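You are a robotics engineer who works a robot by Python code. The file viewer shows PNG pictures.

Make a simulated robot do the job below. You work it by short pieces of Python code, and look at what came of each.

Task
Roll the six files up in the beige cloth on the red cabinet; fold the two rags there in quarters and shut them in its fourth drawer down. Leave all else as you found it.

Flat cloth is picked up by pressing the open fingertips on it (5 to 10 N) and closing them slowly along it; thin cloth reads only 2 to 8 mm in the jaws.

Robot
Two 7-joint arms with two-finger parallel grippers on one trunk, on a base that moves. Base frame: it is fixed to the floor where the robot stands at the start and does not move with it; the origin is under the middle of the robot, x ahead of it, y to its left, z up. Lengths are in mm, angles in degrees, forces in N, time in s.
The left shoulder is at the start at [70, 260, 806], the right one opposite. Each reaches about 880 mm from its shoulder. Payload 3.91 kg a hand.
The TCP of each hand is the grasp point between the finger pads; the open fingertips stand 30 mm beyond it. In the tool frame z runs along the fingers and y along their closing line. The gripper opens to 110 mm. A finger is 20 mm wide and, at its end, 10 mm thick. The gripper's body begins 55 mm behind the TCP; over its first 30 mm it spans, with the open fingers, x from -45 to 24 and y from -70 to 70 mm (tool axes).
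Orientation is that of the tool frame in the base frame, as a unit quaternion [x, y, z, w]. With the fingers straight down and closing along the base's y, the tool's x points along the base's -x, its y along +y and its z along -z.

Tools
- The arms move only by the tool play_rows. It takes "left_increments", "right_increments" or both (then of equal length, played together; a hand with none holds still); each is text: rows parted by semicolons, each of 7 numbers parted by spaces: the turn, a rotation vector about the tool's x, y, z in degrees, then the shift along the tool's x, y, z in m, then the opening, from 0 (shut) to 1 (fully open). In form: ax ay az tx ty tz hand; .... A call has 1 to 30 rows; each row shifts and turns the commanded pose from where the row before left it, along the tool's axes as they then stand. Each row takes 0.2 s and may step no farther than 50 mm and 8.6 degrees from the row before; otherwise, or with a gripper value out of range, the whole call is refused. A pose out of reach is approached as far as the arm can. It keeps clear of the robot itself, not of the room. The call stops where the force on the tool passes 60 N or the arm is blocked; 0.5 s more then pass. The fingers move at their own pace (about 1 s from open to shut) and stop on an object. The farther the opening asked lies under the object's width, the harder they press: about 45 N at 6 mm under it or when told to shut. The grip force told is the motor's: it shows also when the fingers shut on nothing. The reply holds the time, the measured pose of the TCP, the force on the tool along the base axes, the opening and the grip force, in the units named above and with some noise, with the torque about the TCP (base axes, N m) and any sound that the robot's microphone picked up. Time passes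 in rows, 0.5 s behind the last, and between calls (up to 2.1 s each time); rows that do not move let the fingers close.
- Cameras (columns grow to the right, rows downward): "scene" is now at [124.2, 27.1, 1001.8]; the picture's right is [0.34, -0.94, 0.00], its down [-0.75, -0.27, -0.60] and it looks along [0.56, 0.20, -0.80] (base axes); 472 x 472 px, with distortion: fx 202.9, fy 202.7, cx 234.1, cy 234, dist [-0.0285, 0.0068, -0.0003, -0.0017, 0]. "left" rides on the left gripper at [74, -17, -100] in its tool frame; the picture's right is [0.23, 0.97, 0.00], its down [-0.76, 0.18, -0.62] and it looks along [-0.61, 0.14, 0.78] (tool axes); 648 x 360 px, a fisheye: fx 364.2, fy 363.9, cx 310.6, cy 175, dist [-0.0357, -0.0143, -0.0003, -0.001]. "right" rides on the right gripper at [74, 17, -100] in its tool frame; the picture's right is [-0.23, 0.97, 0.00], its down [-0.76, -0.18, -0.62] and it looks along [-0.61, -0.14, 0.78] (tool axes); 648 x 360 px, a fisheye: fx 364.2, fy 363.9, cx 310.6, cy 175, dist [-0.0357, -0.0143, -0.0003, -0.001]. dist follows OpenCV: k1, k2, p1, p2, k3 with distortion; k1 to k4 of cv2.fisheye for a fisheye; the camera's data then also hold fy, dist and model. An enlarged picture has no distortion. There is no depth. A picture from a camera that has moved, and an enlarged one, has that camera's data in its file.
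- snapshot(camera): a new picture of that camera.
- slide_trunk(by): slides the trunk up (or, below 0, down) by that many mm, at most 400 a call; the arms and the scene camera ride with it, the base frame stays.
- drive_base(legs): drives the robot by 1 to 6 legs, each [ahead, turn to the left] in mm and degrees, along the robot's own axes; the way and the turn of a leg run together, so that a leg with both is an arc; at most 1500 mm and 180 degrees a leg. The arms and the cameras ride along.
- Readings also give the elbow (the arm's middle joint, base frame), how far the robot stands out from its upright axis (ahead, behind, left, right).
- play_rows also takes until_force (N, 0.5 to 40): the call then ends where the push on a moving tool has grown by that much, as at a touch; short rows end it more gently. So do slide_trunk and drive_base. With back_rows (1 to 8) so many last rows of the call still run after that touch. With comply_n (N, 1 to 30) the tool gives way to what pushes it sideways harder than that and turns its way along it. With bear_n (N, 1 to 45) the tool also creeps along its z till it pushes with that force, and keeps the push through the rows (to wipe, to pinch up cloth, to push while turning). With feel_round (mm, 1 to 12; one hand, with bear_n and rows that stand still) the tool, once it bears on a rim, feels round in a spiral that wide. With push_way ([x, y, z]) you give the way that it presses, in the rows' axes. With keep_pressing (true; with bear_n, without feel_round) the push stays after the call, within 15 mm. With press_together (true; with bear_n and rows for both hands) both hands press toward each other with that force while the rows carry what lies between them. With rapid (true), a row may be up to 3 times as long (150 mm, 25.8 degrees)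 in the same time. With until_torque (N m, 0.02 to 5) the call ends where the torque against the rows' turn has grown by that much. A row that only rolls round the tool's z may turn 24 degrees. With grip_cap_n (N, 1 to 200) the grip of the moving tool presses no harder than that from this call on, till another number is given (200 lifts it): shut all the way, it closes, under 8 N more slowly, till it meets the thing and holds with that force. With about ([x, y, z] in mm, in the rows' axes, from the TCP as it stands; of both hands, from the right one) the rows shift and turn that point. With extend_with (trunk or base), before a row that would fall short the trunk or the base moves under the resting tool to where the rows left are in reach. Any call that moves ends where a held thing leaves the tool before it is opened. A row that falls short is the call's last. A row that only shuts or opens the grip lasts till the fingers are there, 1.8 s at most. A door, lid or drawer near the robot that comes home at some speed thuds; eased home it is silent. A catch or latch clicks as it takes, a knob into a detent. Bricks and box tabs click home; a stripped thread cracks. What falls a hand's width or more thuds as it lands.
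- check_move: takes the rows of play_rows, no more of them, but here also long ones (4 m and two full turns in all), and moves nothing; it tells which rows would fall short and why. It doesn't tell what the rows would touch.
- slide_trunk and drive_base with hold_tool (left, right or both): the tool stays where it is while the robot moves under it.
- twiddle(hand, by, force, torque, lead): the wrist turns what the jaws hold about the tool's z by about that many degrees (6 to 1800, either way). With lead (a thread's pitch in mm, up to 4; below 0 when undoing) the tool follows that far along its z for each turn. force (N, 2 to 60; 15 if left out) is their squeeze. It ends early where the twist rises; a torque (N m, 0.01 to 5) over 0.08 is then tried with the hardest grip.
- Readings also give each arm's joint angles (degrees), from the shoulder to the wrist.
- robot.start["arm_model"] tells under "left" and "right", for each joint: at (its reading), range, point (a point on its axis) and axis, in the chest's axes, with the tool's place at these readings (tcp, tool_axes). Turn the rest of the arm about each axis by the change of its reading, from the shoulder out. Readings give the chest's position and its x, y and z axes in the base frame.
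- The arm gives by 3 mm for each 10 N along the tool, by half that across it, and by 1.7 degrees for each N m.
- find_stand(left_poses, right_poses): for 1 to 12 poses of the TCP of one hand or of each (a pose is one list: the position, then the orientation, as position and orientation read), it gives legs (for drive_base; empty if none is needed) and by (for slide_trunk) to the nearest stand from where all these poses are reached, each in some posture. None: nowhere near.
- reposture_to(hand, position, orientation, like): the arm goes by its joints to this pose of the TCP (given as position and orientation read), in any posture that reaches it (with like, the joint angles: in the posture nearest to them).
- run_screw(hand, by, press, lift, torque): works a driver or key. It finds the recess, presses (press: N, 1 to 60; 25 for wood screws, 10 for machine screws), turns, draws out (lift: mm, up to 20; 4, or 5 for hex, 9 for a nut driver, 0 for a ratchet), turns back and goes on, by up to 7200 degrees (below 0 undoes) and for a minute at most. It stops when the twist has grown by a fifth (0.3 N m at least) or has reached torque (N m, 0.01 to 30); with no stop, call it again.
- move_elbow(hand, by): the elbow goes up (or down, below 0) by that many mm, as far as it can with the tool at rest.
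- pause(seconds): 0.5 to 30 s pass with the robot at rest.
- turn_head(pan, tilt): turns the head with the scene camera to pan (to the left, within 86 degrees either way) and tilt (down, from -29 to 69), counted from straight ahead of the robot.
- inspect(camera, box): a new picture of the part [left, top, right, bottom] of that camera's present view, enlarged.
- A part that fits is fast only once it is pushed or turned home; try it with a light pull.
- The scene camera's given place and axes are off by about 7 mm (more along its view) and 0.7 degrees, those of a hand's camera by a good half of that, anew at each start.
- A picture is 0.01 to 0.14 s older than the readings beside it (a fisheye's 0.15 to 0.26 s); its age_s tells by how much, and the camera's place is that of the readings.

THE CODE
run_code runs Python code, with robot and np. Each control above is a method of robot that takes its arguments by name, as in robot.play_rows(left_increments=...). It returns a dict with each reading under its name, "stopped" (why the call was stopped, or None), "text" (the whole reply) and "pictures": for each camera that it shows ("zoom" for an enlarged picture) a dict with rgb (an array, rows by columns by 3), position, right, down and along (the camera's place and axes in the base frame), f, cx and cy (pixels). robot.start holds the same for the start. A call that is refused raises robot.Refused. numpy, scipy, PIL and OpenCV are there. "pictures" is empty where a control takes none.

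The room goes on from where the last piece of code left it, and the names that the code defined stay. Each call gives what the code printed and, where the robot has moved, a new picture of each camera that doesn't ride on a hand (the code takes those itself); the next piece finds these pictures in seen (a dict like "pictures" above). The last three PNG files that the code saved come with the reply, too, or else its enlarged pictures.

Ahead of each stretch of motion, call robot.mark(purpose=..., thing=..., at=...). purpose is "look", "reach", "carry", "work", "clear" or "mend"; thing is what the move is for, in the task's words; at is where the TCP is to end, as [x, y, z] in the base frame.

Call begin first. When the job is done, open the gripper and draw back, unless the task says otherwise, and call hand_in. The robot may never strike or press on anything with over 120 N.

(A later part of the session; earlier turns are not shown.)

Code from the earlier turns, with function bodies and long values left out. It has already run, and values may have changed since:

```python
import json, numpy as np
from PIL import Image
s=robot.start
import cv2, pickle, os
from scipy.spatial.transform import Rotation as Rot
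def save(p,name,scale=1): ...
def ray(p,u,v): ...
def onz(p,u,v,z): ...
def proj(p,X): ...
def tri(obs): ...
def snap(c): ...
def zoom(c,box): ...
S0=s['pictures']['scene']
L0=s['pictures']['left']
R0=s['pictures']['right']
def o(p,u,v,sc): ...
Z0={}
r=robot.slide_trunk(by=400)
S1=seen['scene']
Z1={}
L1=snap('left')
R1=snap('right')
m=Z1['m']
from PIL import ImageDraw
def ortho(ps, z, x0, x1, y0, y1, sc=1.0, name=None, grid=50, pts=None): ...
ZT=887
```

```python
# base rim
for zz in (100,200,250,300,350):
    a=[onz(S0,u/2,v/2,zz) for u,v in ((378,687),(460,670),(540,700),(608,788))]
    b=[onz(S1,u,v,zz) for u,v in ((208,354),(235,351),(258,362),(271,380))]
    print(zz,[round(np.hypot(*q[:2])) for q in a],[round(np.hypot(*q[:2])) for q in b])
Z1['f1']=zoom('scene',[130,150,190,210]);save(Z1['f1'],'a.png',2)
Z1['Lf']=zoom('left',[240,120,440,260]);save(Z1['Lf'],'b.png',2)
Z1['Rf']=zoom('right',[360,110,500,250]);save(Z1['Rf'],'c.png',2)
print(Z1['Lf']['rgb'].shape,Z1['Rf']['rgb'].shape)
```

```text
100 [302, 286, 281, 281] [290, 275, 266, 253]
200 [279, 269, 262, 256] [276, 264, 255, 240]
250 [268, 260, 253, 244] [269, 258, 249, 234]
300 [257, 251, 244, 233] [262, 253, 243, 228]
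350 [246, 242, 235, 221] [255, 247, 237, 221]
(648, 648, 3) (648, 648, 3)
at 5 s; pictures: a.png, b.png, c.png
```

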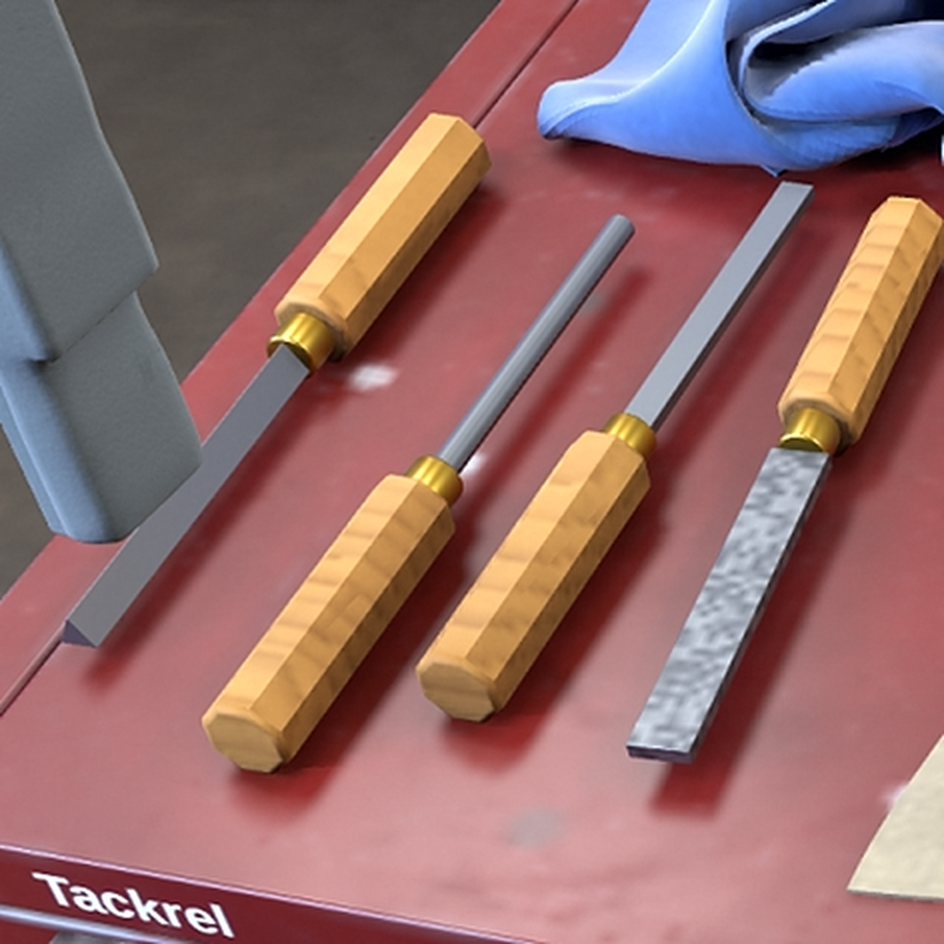

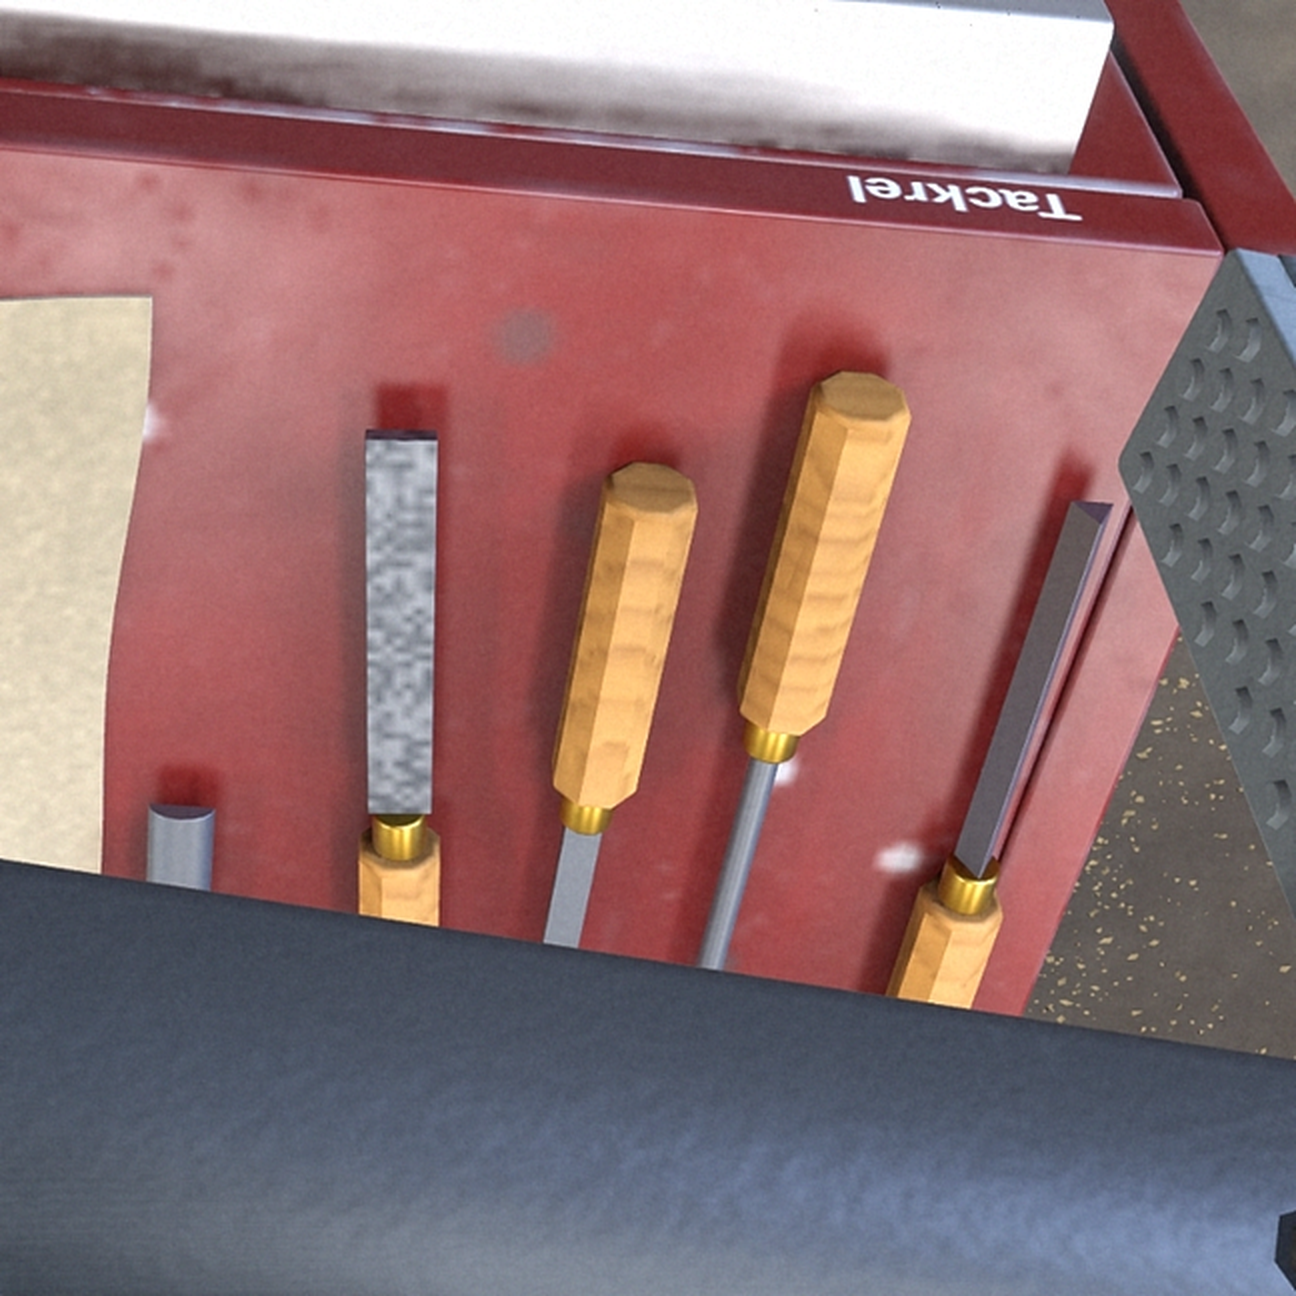

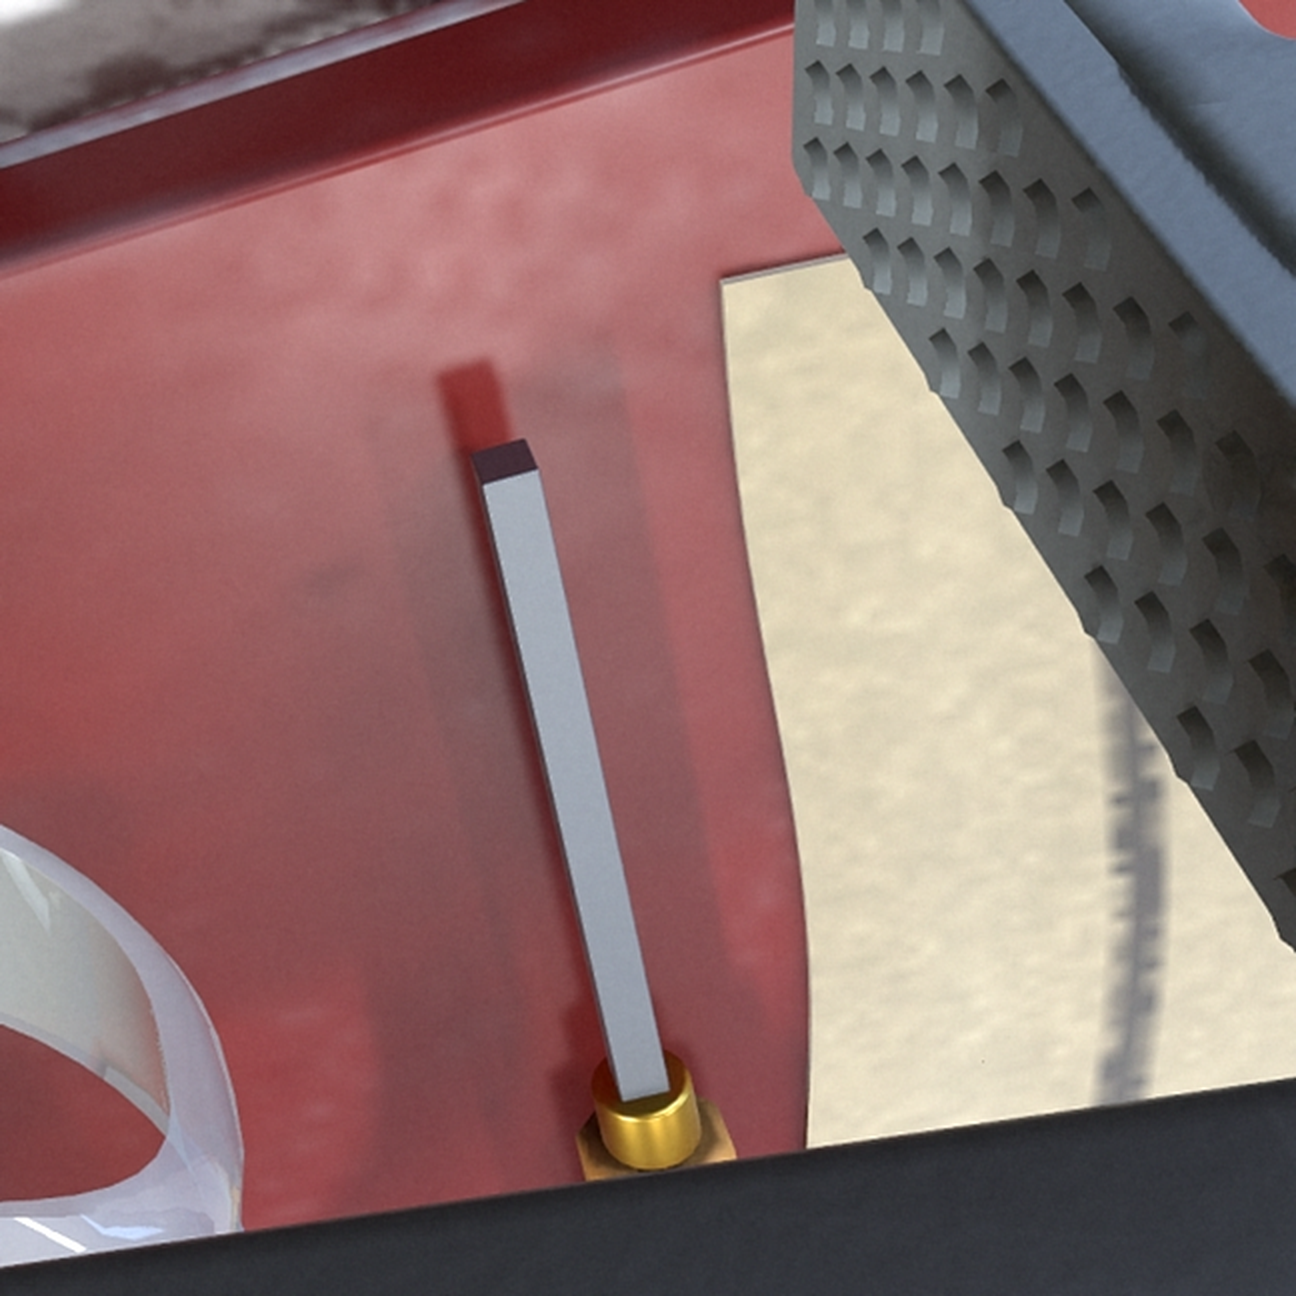

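```python
from scipy.optimize import least_squares
AM=s['arm_model']
def fk(h,q,full=False):
    m=AM[h];R=np.eye(3);t=np.zeros(3);pts=[]
    for i in range(7):
        p=np.array(m['point'][i]);ax=np.array(m['axis'][i]);ax=ax/np.linalg.norm(ax)
        pts.append(R@p+t)
        Ri=Rot.from_rotvec(ax*np.radians(q[i]-m['at'][i])).as_matrix()
        t=t+R@(p-Ri@p);R=R@Ri
    P=R@np.array(m['tcp'])+t;Rt=R@np.array(m['tool_axes']).T
    return (P,Rt,np.array(pts)) if full else (P,Rt)
def ik(h,P,R,q0,w=0.02):
    rg=np.array(AM[h]['range'],float);q0=np.clip(np.array(q0,float),rg[:,0]+1.1,rg[:,1]-1.1)
    def f(q):
        p,r=fk(h,q);return np.concatenate([p-P,np.degrees(Rot.from_matrix(r@R.T).as_rotvec())*3,w*(q-q0)])
    z=least_squares(f,q0,bounds=(rg[:,0]+1,rg[:,1]-1),max_nfev=60)
    return z.x,np.linalg.norm(z.fun[:6])
# cabinet frame
TH=np.radians(6.07);O=np.array([525.,205.,0]);CA=np.array([np.cos(TH),np.sin(TH),0]);CB=np.array([-np.sin(TH),np.cos(TH),0]);RC=np.stack([CA,CB,[0,0,1]],1)
ZT=888.
def W(a,b,h): return O+a*CA+b*CB+np.array([0,0,ZT+h])
def C(P): return RC.T@(np.array(P)-O-np.array([0,0,ZT]))
D0=np.diag([-1.,1,-1])
def Ori(yaw=0,pitch=0,roll=0):
    # cabinet frame; yaw about z first (hand's spin), then pitch>0: fingers point away (+a), roll>0: fingers point left (+b)
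    return RC@Rot.from_euler('x',roll,degrees=True).as_matrix()@Rot.from_euler('y',-pitch,degrees=True).as_matrix()@Rot.from_euler('z',yaw,degrees=True).as_matrix()@D0
qL=r['left_joint angles'];qR=r['right_joint angles']
def test(h,a,b,hh,yaw,pitch,ba,bb,cz,q0):
    ch=W(ba,bb,0);ch[2]=cz
    P=RC.T@(W(a,b,hh)-ch);R=RC.T@Ori(yaw,pitch)
    q,e=ik(h,P,R,q0);return q,e,fk(h,q,True)[2][3]
for cz in (1206,1300):
  print('cz',cz)
  for nm,h,a,b,yaw,pitch in (('F1','left',210,400,0,0),('F5','left',320,200,0,0),('pl','left',160,60,-90,0),('pl+','left',160,60,90,0),('near','left',55,120,-90,0),('far','left',390,120,-90,0),('far20','left',390,120,-90,20),('F6','right',190,-110,0,0),('plR','right',200,60,90,0),('plR-','right',200,60,-90,0),('nearR','right',55,-60,90,0),('farR','right',390,-60,90,0),('farR20','right',390,-60,90,20)):
    q,e,el=test(h,a,b,33,yaw,pitch,-340,30,cz,qL if h=='left' else qR)
    print(nm,q,round(e,1),el)
```

```text
cz 1206
F1 [-63.9 146.   33.3  95.  -47.3  18.  147. ] 0.0 [371.6 457.4 118.9]
F5 [-65.  146.   44.5 100.4 -30.9   8.  157.7] 121.0 [374.5 453.5 117.8]
pl [-65.  146.   51.7 123.2 -29.7   0.5  85. ] 148.5 [374.6 451.4 121.1]
pl+ [-65.  146.   12.4 143.   37.7 -43.5 171. ] 262.6 [370.3 466.1 106.9]
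near [-65.  146.   51.5 134.6 -36.9  -2.7  92.5] 97.8 [374.6 451.4 121. ]
far [-65.  146.   46.3  99.6 -23.6   5.6  68.7] 195.3 [374.6 452.9 118.7]
far20 [-65.  146.   45.  102.7 -20.   -5.5  62.8] 177.8 [374.6 453.4 118. ]
F6 [ 118.3    2.8 -146.   102.9  -34.    15.6 -171. ] 18.0 [ 415.5 -261.8  157.1]
plR [ 105.6  -22.  -132.3  127.   -83.   -51.2 -171. ] 194.8 [405.2 -97.4  72.1]
plR- [ 108.4  -12.8 -130.2   77.5  -49.3   26.4  -86.5] 0.0 [ 421.4 -153.6   96.1]
nearR [ 104.4  -22.  -130.1  143.   -83.   -36.7 -171. ] 119.6 [406.1 -96.6  65.9]
farR [ 102.4  -15.4 -146.   110.   -83.   -58.  -171. ] 272.6 [ 427.3 -143.2   52.2]
farR20 [ 101.8  -15.4 -146.   106.1  -83.   -58.5 -171. ] 232.7 [ 427.8 -143.2   48.8]
cz 1300
F1 [-65.  146.   17.1 101.  -22.3   7.8 150.5] 47.0 [371.3 464.  108. ]
F5 [-65.  146.   33.5 104.1 -19.6   3.1 157.1] 167.6 [373.8 457.4 113.3]
pl [-65.  146.   39.7 124.  -19.7  -3.7  79.2] 194.8 [374.3 455.1 115.8]
pl+ [-65.  146.    8.5 141.6  32.7 -38.8 171. ] 293.1 [369.4 467.8 106. ]
near [-65.  146.   34.9 133.3 -21.7  -8.3  81.4] 144.4 [373.9 456.8 113.9]
far [-65.  146.   37.9 102.7 -16.8   2.3  68. ] 240.4 [374.2 455.8 115.1]
far20 [-65.  146.   36.7 105.1 -13.6  -6.8  62.2] 227.6 [374.1 456.2 114.6]
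F6 [ 105.3    1.5 -146.    97.   -36.2    6.6 -171. ] 26.2 [ 441.9 -253.    75.6]
plR [  93.   -22.  -140.3  118.5  -83.   -59.3 -171. ] 200.6 [ 414.1 -100.2   -5.8]
plR- [  96.4  -14.8 -133.9   69.9  -47.9   20.2  -90. ] 0.0 [ 430.2 -142.2   19. ]
nearR [  92.7  -22.  -146.   142.1  -83.   -57.9 -171. ] 114.3 [ 415.1 -102.5   -9.5]
farR [  92.4  -14.4 -146.   101.9  -83.   -59.9 -171. ] 281.4 [ 432.9 -149.4  -10.4]
farR20 [  91.2  -14.1 -146.    97.6  -83.   -61.8 -171. ] 244.4 [ 433.2 -151.5  -18.2]
at 5 s; pictures: none, as the robot has not moved
```

```python
rng=np.random.default_rng(0)
RG=np.array(AM['left']['range'],float);MID=RG.mean(1);HALF=(RG[:,1]-RG[:,0])/2
def ikc(h,P,R,q0):
    def f(q):
        p,r=fk(h,q);return np.concatenate([p-P,np.degrees(Rot.from_matrix(r@R.T).as_rotvec())*3,1.0*((q-MID)/HALF)**3])
    z=least_squares(f,np.clip(q0,RG[:,0]+1.1,RG[:,1]-1.1),bounds=(RG[:,0]+1,RG[:,1]-1),max_nfev=80)
    return z.x,np.linalg.norm(z.fun[:6])
def gik(h,P,R,n=6):
    out=[]
    for i in range(n):
        q,e=ikc(h,P,R,MID+HALF*rng.uniform(-.7,.7,7))
        out.append((round(e,0),np.abs((q-MID)/HALF).max(),q))
    out.sort(key=lambda t:(max(t[0],1),t[1]));return out[0]
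def test(h,a,b,hh,yaw,pitch,ba,bb,cz,roll=0):
    ch=W(ba,bb,0);ch[2]=cz
    P=RC.T@(W(a,b,hh)-ch);R=RC.T@Ori(yaw,pitch,roll)
    e,mg,q=gik(h,P,R);return q,e,mg,fk(h,q,True)[2][3]
import time;t0=time.time()
for cz in (1206,1330):
  print('cz',cz)
  for nm,h,a,b,yaw,pitch in (('F1','left',210,400,0,0),('F1f','left',210,400,180,0),('F5','left',320,200,0,0),('F5f','left',320,200,180,0),('pl','left',160,60,-90,0),('pl+','left',160,60,90,0),('near','left',55,120,-90,0),('far','left',390,120,-90,0),('far20','left',390,120,-90,20),('F6','right',190,-110,0,0),('plR','right',200,60,90,0),('plR-','right',200,60,-90,0),('nearR','right',55,-60,90,0),('farR20','right',390,-60,90,20)):
    q,e,mg,el=test(h,a,b,33,yaw,pitch,-340,30,cz)
    print(nm,q,e,round(mg,2),el)
print(time.time()-t0)
```

```text
cz 1206
F1 [ 104.3   42.1 -120.7   91.8  -68.7   10.   138.7] 0.0 0.82 [363.3 493.7  58.8]
F1f [ 105.4   41.7 -122.8   92.1  -67.2   10.7  -40.8] 0.0 0.84 [363.6 492.   63.7]
F5 [  97.8    6.2 -120.7   53.   -70.    23.9  139. ] 0.0 0.83 [447.6 274.2  35.8]
F5f [  99.4    5.8 -125.3   55.2  -65.9   26.9  -37.8] 0.0 0.85 [446.7 273.   44.6]
pl [ 104.2    1.  -117.1   94.2  -62.3   12.3   92.9] 0.0 0.8 [440.5 238.7  79.5]
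pl+ [  23.8  -12.2  -25.6  106.3    0.  -114.   118.1] 67.0 0.99 [ 243.9  167.  -324.2]
near [ 106.5    9.  -116.8  123.7  -61.1    0.9  111.1] 0.0 0.79 [436.4 291.7  94.1]
far [  93.2  -13.1 -146.    23.9  -53.9   49.3   55.4] 21.0 0.99 [435.3 157.3  -5.2]
far20 [  91.6   -1.4 -107.7   42.   -65.    -0.1   46.3] 0.0 0.77 [447.5 220.9   1.3]
F6 [ 102.    16.5 -114.8   96.7  -67.6    9.   169.5] 0.0 0.99 [ 435.4 -340.7   64.3]
plR [ 102.1   -9.6 -117.8   73.9  -64.2   19.5   85. ] 0.0 0.84 [ 433.4 -170.5   63. ]
plR- [ 102.4   -9.7 -118.5   74.1  -63.4   19.9  -94.6] 0.0 0.84 [ 432.8 -169.6   65. ]
nearR [ 106.5    8.9 -116.8  123.7  -61.1    0.9  111.1] 0.0 0.79 [ 436.4 -291.9   94.2]
farR20 [ 64.7  -4.9 -16.2  41.9 -65.1 -81.3 -10.1] 0.0 0.79 [ 422.9 -219.  -133.6]
cz 1330
F1 [  83.5   41.  -109.8   80.9  -65.5   -1.1  130.5] 0.0 0.78 [371.6 486.1 -44.7]
F1f [  85.1   40.6 -113.    81.4  -63.6    0.1  -48.4] 0.0 0.77 [373.6 484.5 -38.3]
F5 [ 51.8  -3.5   3.7  41.4 -57.8 -96.   58.2] 0.0 0.83 [ 386.1  238.9 -209. ]
F5f [  83.     1.4 -121.2   36.7  -64.3   20.   -48.2] 0.0 0.82 [444.  242.6 -62.4]
pl [  86.2    0.2 -115.9   82.7  -63.8   -0.6   83.3] 0.0 0.79 [446.6 233.3 -38.7]
pl+ [  86.6    0.  -116.7   82.9  -63.1   -0.2  -96.4] 0.0 0.79 [446.8 232.4 -36.3]
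near [  87.1    8.7 -119.4  112.2  -63.   -13.5  101. ] 0.0 0.81 [446.8 290.5 -34. ]
far [ 66.4 -13.3  -5.8  10.4  -0.1 -73.4 -75.5] 18.0 0.89 [ 419.1  170.  -118.6]
far20 [ 58.2  -3.5 -31.8  34.3 -40.3 -63.7 -25. ] 0.0 0.77 [ 403.9  220.8 -176. ]
F6 [  83.6   15.8 -110.    85.3  -67.8   -4.4  159.7] 0.0 0.93 [ 438.4 -335.4  -52. ]
plR [  83.8  -11.1 -114.9   59.7  -66.3    6.3   73.5] 0.0 0.86 [ 432.2 -159.8  -52.7]
plR- [  84.4  -11.3 -116.4   60.2  -65.1    7.4 -105.5] 0.0 0.86 [ 432.4 -158.7  -49.3]
nearR [  87.1    8.7 -119.4  112.2  -63.   -13.5  101. ] 0.0 0.81 [ 446.8 -290.7  -33.9]
farR20 [ 58.2  -3.4 -31.8  34.4 -40.3 -63.8 -25. ] 0.0 0.77 [ 404.  -221.2 -176.2]
7.294934511184692
at 5 s; pictures: none, as the robot has not moved
```

```python
robot.mark(purpose='look',thing='the room beside the red cabinet',at=[457,-8,1062])
r=robot.turn_head(pan=75,tilt=35)
p=snap('scene');save(p,'a.png',2);S2=p
```

```text
at 7 s; pictures: scene, a.png
```

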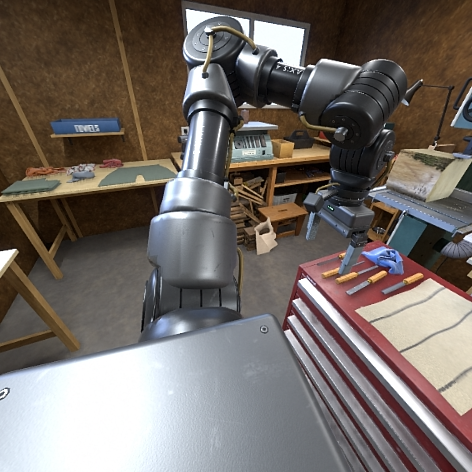

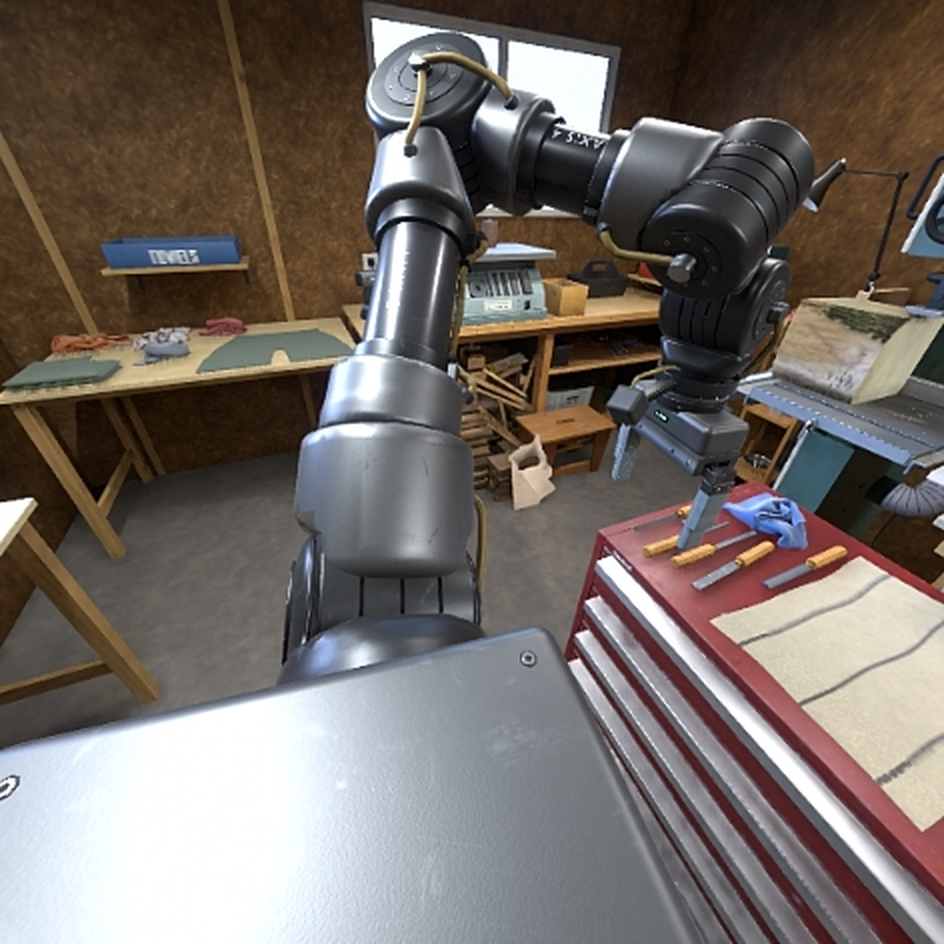

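```python
def simlegs(st,legs):
    x,y,t=st;t=np.radians(t)
    for d,a in legs:
        a=np.radians(a)
        if abs(a)<1e-6: x+=d*np.cos(t);y+=d*np.sin(t)
        else: x+=d/a*(np.sin(t+a)-np.sin(t));y-=d/a*(np.cos(t+a)-np.cos(t))
        t+=a
    return np.array([x,y,np.degrees(t)])
st=r['robot x, y, heading'];tg=W(-345,30,0)
z=least_squares(lambda v:simlegs(st,[[50,v[0]],[v[1],0],[50,v[2]]])-[tg[0],tg[1],6.07],[50,170,-44]).x
legs=[[50,float(z[0])],[float(z[1]),0],[50,float(z[2])]];print(legs)
robot.mark(purpose='reach',thing='the files and the beige cloth',at=list(W(114,23,174)))
robot.turn_head(pan=0,tilt=50)
r=robot.drive_base(legs=legs);print(r['text'])
```

```text
[[50, 56.89670111810923], [179.72887902839062, 0], [50, -50.926701118109236]]
clock: 15.5
left_position: [502.9, 613.4, 1163.1]
left_orientation: [-0.057, 0.998, 0.0, 0.001]
left_wrist_force: [-0.2, 0.1, -0.2]
left_wrist_torque: [-0.01, -0.02, 0.01]
left_opening: 110.0
left_finger_force: 0.0
left_joint angles: [-15.4, 133.5, 33.8, 129.5, -68.1, 38.2, 156.4]
left_elbow: [286.0, 735.0, 1463.0]
right_position: [632.4, 241.9, 1062.7]
right_orientation: [-0.057, 0.998, 0.0, 0.0]
right_wrist_force: [-0.2, 0.0, 0.0]
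right_wrist_torque: [0.01, -0.01, 0.01]
right_opening: 110.0
right_finger_force: 0.1
right_joint angles: [137.6, -7.9, -133.7, 105.9, -30.2, 33.8, -156.8]
right_elbow: [534.0, 51.0, 1466.0]
trunk travel left (down, up): [-716.0, 224.0]
robot x, y, heading: [177.4, 200.4, 6.6]
stands out: [510.0, 280.0, 600.0, 320.0]
chest position: [178.1, 198.0, 1206.4]
chest axes: [[0.9936, 0.1128, 0.0004], [-0.1128, 0.9936, -0.0007], [-0.0005, 0.0006, 1.0]]
head pan, tilt: [0.0, 50.1]
at 15 s; pictures: scene
```

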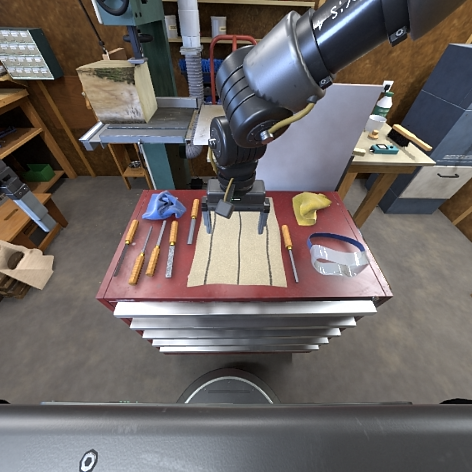

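```python
S3=seen['scene'];Z3={}
Z3['l']=zoom('scene',[95,180,215,300]);save(Z3['l'],'a.png',2)
Z3['r']=zoom('scene',[270,180,395,305]);save(Z3['r'],'b.png',2)
Z3['m']=zoom('scene',[175,180,295,300])
Z3['f']=zoom('scene',[105,210,185,290]);save(Z3['f'],'c.png',2)
L3=snap('left');R3=snap('right')
```

```text
at 15 s; pictures: a.png, b.png, c.png
```

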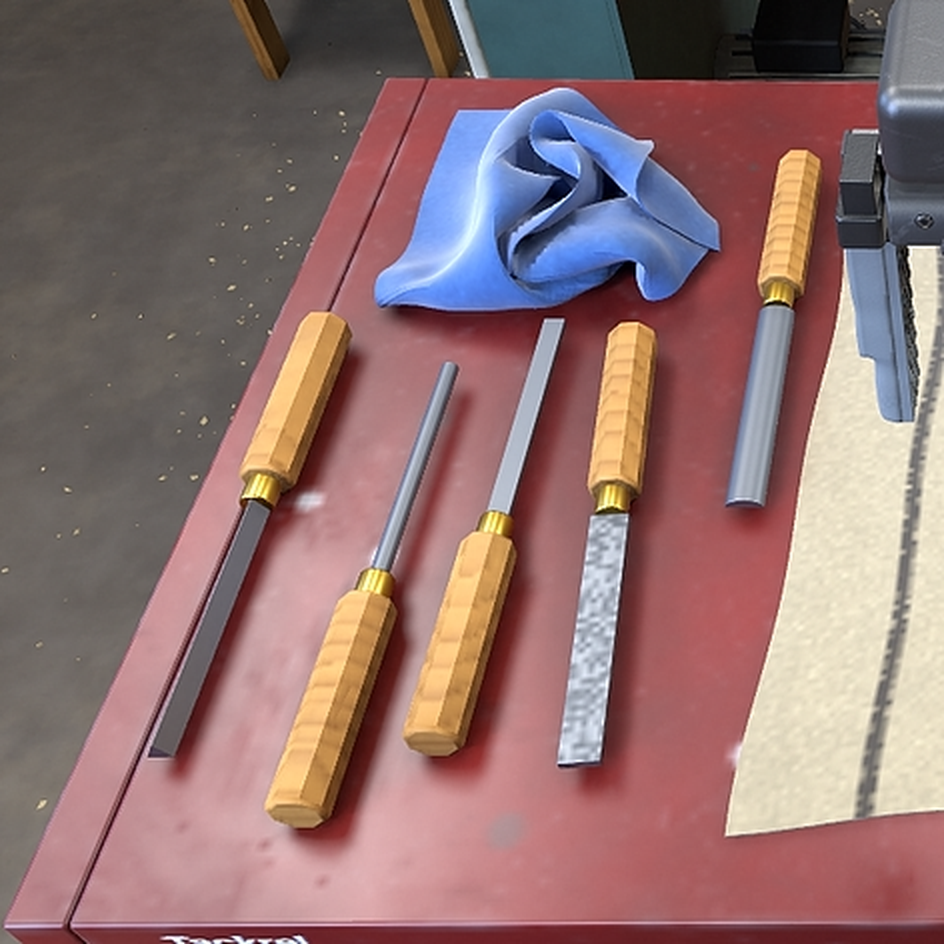

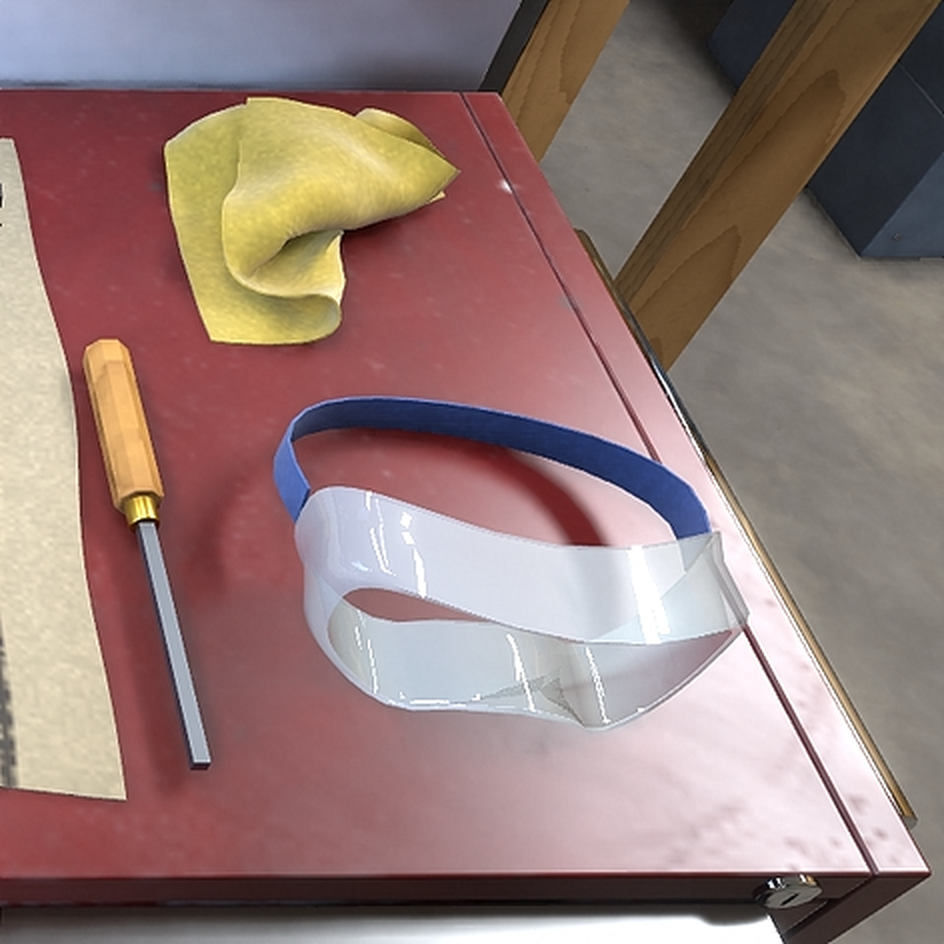

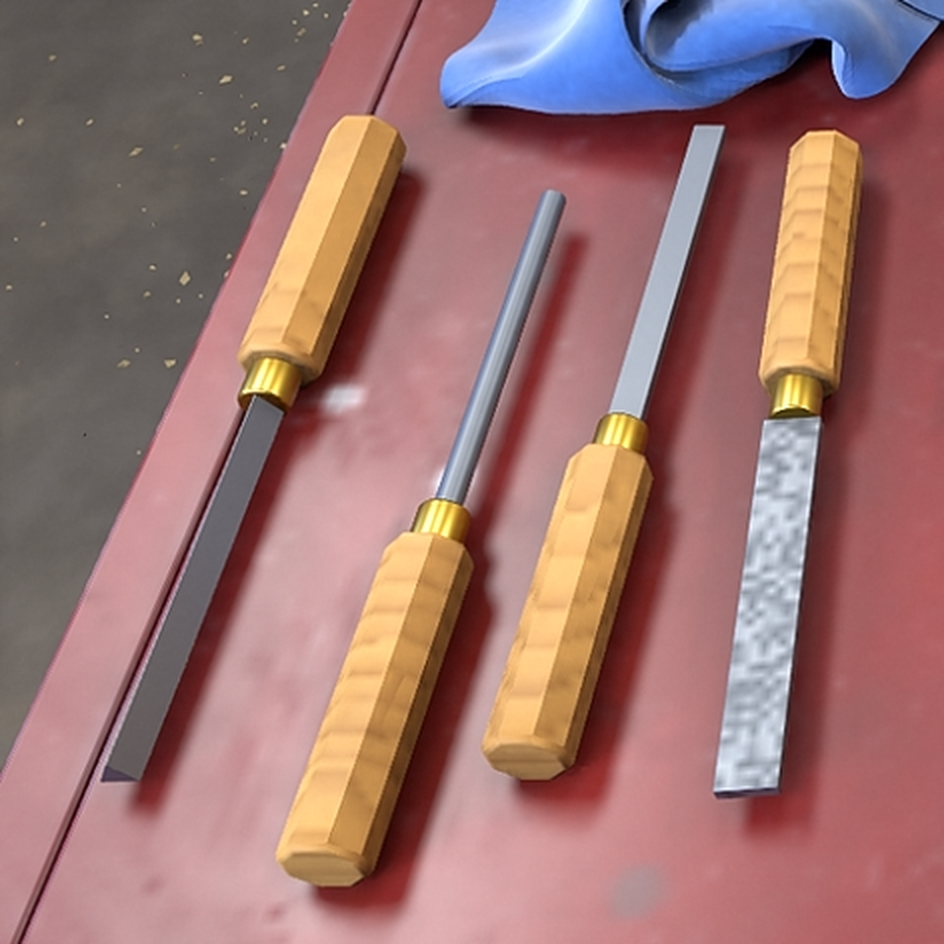

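```python
save(L3,'a.png',2);save(R3,'b.png',2);save(Z3['m'],'c.png',2)
```

```text
at 15 s; pictures: a.png, b.png, c.png
```

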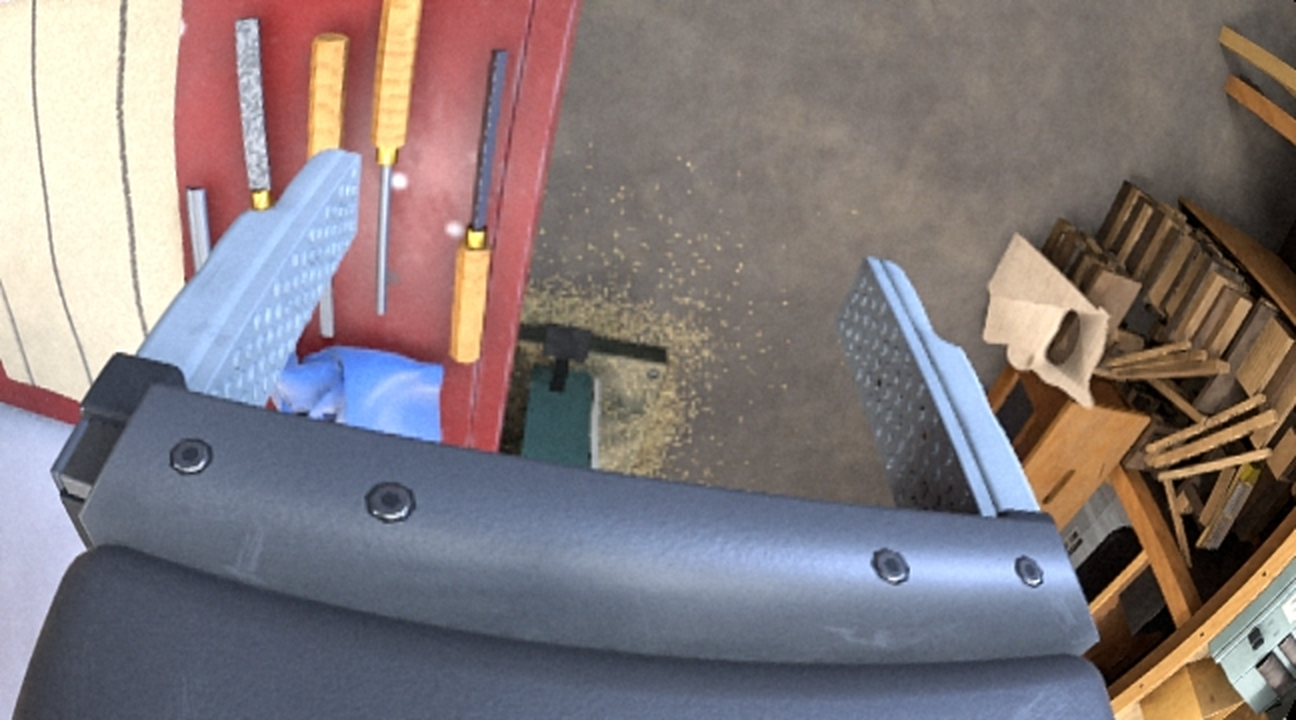

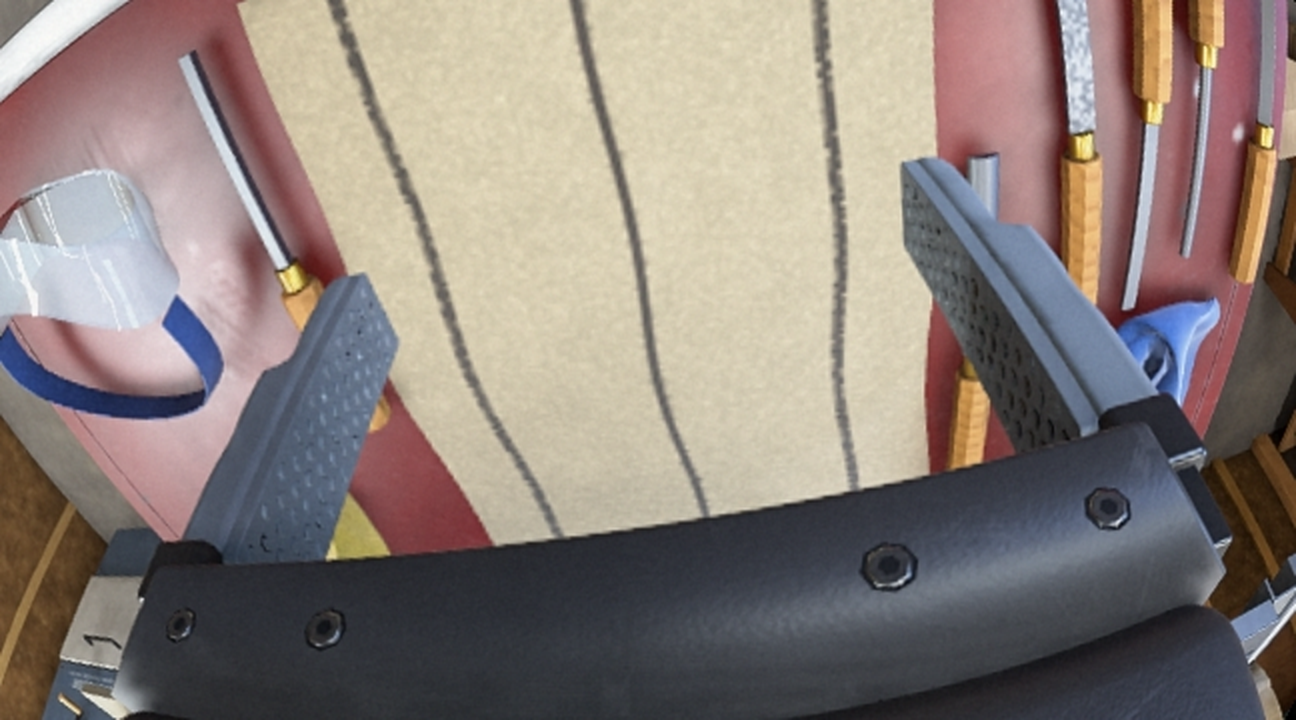

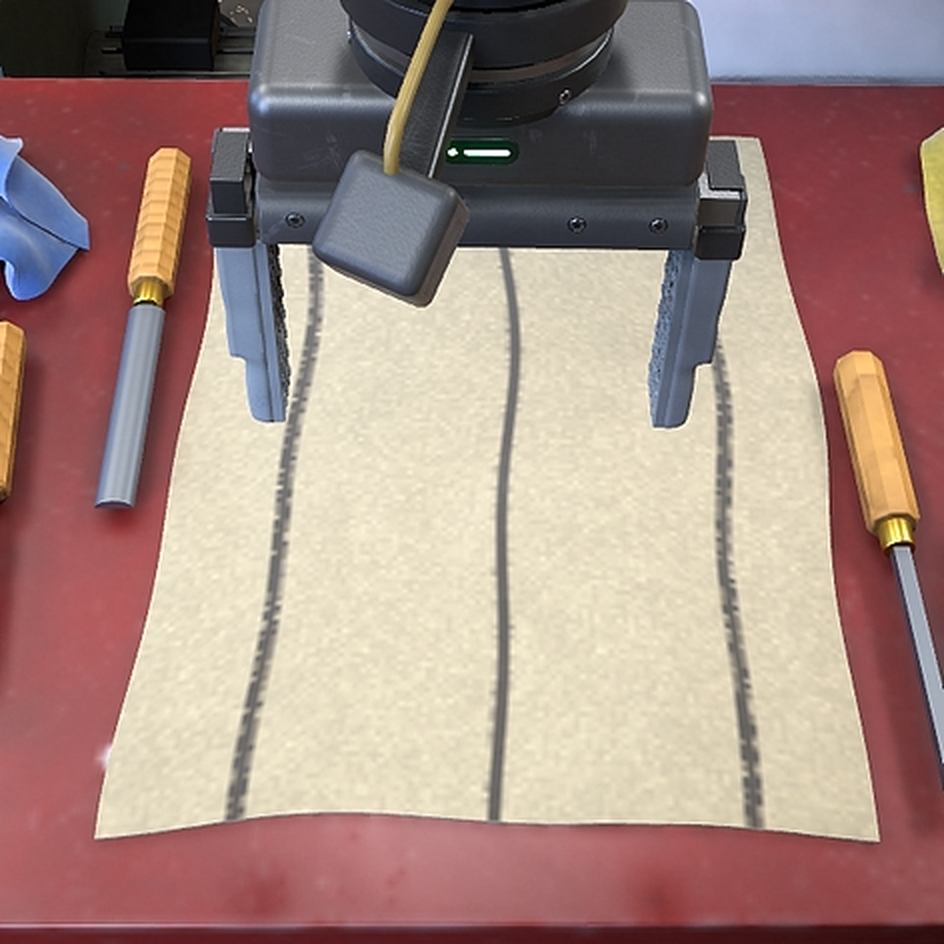

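```python
CAL={'scene':np.zeros(6),'left':np.zeros(6),'right':np.zeros(6)}
def tag(p,cam,ref=None):
    ref=ref or p
    p['cam']=cam;p['Rref']=np.stack([ref['right'],ref['down'],ref['along']],1);return p
for p in (S0,S1,S2,S3): tag(p,'scene')
for p in (L0,L1,L3): tag(p,'left')
for p in (R0,R1,R3): tag(p,'right')
for p in Z0.values(): tag(p,'scene',S0)
for k,p in Z1.items(): tag(p,*({'Lf':('left',L1),'Rf':('right',R1)}.get(k,('scene',S1))))
for p in Z3.values(): tag(p,'scene',S3)
def cor(p,cal=None):
    c=(cal or CAL)[p['cam']];Rr=p['Rref'];dR=Rot.from_rotvec(Rr@np.radians(c[3:])).as_matrix()
    q=dict(p);q['position']=np.array(p['position'])+Rr@c[:3]
    for k in ('right','down','along'): q[k]=dR@np.array(p[k])
    return q
m3,l3,r3,f3=Z3['m'],Z3['l'],Z3['r'],Z3['f'];m1,f1,Lf,Rf,l1=Z1['m'],Z1['f1'],Z1['Lf'],Z1['Rf'],Z1['l']
OBS={
'NL':[(m3,95,838),(l3,724,836),(m1,35,615),(Lf,152,296),(R1,1280,161),(S0,297,121)],
'NR':[(m3,879,842),(r3,126,800),(m1,692,737),(Rf,721,281),(R3,237,4),(L1,157,248),(S0,577,147)],
'FR':[(m3,761,139),(m1,812,205),(S0,597,73)],
'ws':[(f3,343,398),(f1,372,377),(Lf,900,858),(L3,454,230),(R3,1238,132)],
'F4t':[(f3,747,790),(f1,659,750),(Lf,401,439),(L3,246,20)],
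'F3t':[(f3,709,125),(f1,796,183),(L3,327,336),(R3,1128,308)],
'F6t':[(r3,200,764),(Rf,511,477),(R3,184,60)],
'F5t':[(l3,744,499),(Lf,182,818),(L3,196,190),(R3,982,156)],
'gs':[(f3,637,892),(f1,537,828),(Lf,524,337)],
'gr':[(l3,73,922),(l1,46,688),(Lf,1222,254)],
'BL':[(S0,301,509),(L0,590*4/3,63*4/3)],
'BR':[(S0,628,578),(L0,92*4/3,52*4/3),(R0,340*4/3,101*4/3)],
}
OBS={k:[o(p,u,v,2) for p,u,v in ob] for k,ob in OBS.items()}
names=list(OBS);X0=np.array([tri(OBS[k])[0] for k in names])
def res(v):
    cal={'scene':v[:6],'left':v[6:12],'right':v[12:18]};X=v[18:].reshape(-1,3);out=[]
    for k,x in zip(names,X):
        for p,u,w in OBS[k]:
            oo,d=ray(cor(p,cal),u,w);e=np.cross(x-oo,d);out+=list(e/(0.5+0.001*np.linalg.norm(x-oo)))
    out+=list(v[:6]/[4,4,6,.45,.45,.45])+list(v[6:12]/[2.3,2.3,3.5,.27,.27,.27])+list(v[12:18]/[2.3,2.3,3.5,.27,.27,.27])
    ix=[names.index(k) for k in ('ws','gs','gr')];zz=X[ix,2].mean();out+=list((X[ix,2]-zz)/.5)
    ix=[names.index(k) for k in ('NL','NR','FR')];out+=list((X[ix,2]-zz-1.5)/.7)
    return np.array(out)
zf=least_squares(res,np.concatenate([np.zeros(18),X0.ravel()]));v=zf.x
np.set_printoptions(precision=2)
print(v[:18].reshape(3,6),zf.cost)
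CAL={'scene':v[:6],'left':v[6:12],'right':v[12:18]}
for k,x in zip(names,v[18:].reshape(-1,3)): print(k,x,C(x),tri([(cor(p),u,w) for p,u,w in OBS[k]])[1])
np.set_printoptions(precision=1)
Rr=Rot.from_quat(r['right_orientation']).as_matrix();Pr=np.array(r['right_position'])
for cal in (None,{k:np.zeros(6) for k in CAL}):
  print((proj(cor(m3,cal),[Pr+Rr@[10,55,30],Pr+Rr@[10,-55,30]])+.5)*2, (proj(cor(R3,cal),[Pr+Rr@[10,55,30],Pr+Rr@[-10,55,30],Pr+Rr@[10,-55,30],Pr+Rr@[-10,-55,30]])+.5)*2)
```

```text
[[ 1.39  1.78  6.2   0.53  0.57 -0.92]
 [ 1.5   0.8  -5.79 -0.36 -0.07 -0.22]
 [-2.22  0.1   3.42  0.02 -0.16 -0.02]] 18.073201028403044
NL [543.63 358.7  888.21] [ 34.78 150.87   0.21] [0.1, 0.6, 0.7, 0.6, 0.8, 1.3]
NR [577.09  88.48 888.23] [  39.48 -121.37    0.23] [0.2, 0.3, 0.3, 0.4, 0.5, 0.6, 0.4]
FR [954.49 129.52 888.37] [ 419.1  -120.47    0.37] [1.1, 0.7, 0.5]
ws [664.5  564.93 886.9 ] [176.78 343.16  -1.1 ] [0.6, 0.8, 0.7, 0.6, 0.5]
F4t [559.38 414.12 897.66] [ 56.3  204.31   9.66] [0.2, 0.6, 0.1, 0.5]
F3t [766.74 495.78 899.09] [271.13 263.58  11.09] [0.5, 0.9, 0.3, 0.4]
F6t [590.99  62.36 898.7 ] [  50.54 -148.82   10.7 ] [1.1, 0.5, 0.7]
F5t [680.86 387.91 896.18] [174.33 165.4    8.18] [1.3, 0.4, 0.6, 1.2]
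gs [535.89 434.84 886.79] [ 35.13 227.4   -1.21] [0.4, 0.5, 0.4]
gr [485.14 565.25 886.76] [ -1.54 362.45  -1.24] [0.9, 0.9, 0.8]
BL [479.56 582.78 133.56] [  -5.24  380.47 -754.44] [0.5, 0.5]
BR [ 582.81 -200.37  136.54] [  14.62 -409.21 -751.46] [1.6, 1.6, 0.5]
[[288.6 428.5]
 [650.2 434.2]] [[894.  154.9]
 [897.7 240.5]
 [369.9 262.3]
 [405.1 334.8]]
[[311.2 422.4]
 [668.3 422.3]] [[876.1 158.6]
 [880.7 242.5]
 [363.8 264.8]
 [398.4 335.5]]
at 15 s; pictures: none, as the robot has not moved
```

```python
ZT=886.8
def snap(c):
    p=robot.snapshot(camera=c)['pictures'][c];return cor(tag(p,c))
def zoom(c,box):
    ref=robot.snapshot(camera=c)['pictures'][c]
    p=robot.inspect(camera=c,box=[int(b) for b in box])['pictures']['zoom'];return cor(tag(p,c,ref))
def plan(ps,h,a0,a1,b0,b1,sc=1.0,name=None,grid=20,pts=None):
    H=int((a1-a0)*sc);Wd=int((b1-b0)*sc)
    aa=a1-(np.arange(H)+.5)/sc; bb=b1-(np.arange(Wd)+.5)/sc
    A,B=np.meshgrid(aa,bb,indexing='ij')
    P=O+A.reshape(-1,1)*CA+B.reshape(-1,1)*CB+[0,0,ZT+h]
    out=np.zeros((H,Wd,3),np.uint8)
    if isinstance(ps,dict): ps=[ps]
    for p in ps:
        uv=proj(p,P).astype(np.float32).reshape(H,Wd,2)
        im=cv2.remap(p['rgb'],uv[...,0],uv[...,1],cv2.INTER_CUBIC)
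        hh,w=p['rgb'].shape[:2]
        ok=(uv[...,0]>=1)&(uv[...,0]<w-2)&(uv[...,1]>=1)&(uv[...,1]<hh-2)
        out[ok]=im[ok]
    im=Image.fromarray(out.copy());d=ImageDraw.Draw(im,'RGBA')
    if grid:
        for x in range(int(np.ceil(a0/grid)*grid),int(a1)+1,grid):
            v=(a1-x)*sc; d.line([(0,v),(Wd,v)],fill=(0,255,0,110 if x%100==0 else 45)); d.text((2,v-5),str(x),fill=(255,255,0,255),stroke_width=1,stroke_fill=(0,0,0,255))
        for y in range(int(np.ceil(b0/grid)*grid),int(b1)+1,grid):
            u=(b1-y)*sc; d.line([(u,0),(u,H)],fill=(0,255,0,110 if y%100==0 else 45)); d.text((u-8,2),str(y),fill=(255,255,0,255),stroke_width=1,stroke_fill=(0,0,0,255))
    if pts is not None:
        for q in pts:
            u=(b1-q[1])*sc;v=(a1-q[0])*sc; d.ellipse([u-3,v-3,u+3,v+3],outline=(255,0,255,255))
    if name: im.save(name)
    return out
def pt(p,u,v,h,sc=2): return C(onz(p,(u+.5)/sc-.5,(v+.5)/sc-.5,ZT+h))
def T(*obs,sc=2):
    X,e=tri([o(p,u,v,sc) for p,u,v in obs]);return C(X),e
plan([cor(l3),cor(f3)],11,0,420,130,400,3,'a.png');
plan([cor(r3),cor(m3)],11,0,460,-410,180,2,'b.png',grid=50);
plan([cor(R3)],11,20,300,-200,-80,3,'c.png');
```

```text
at 15 s; pictures: a.png, b.png, c.png
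```

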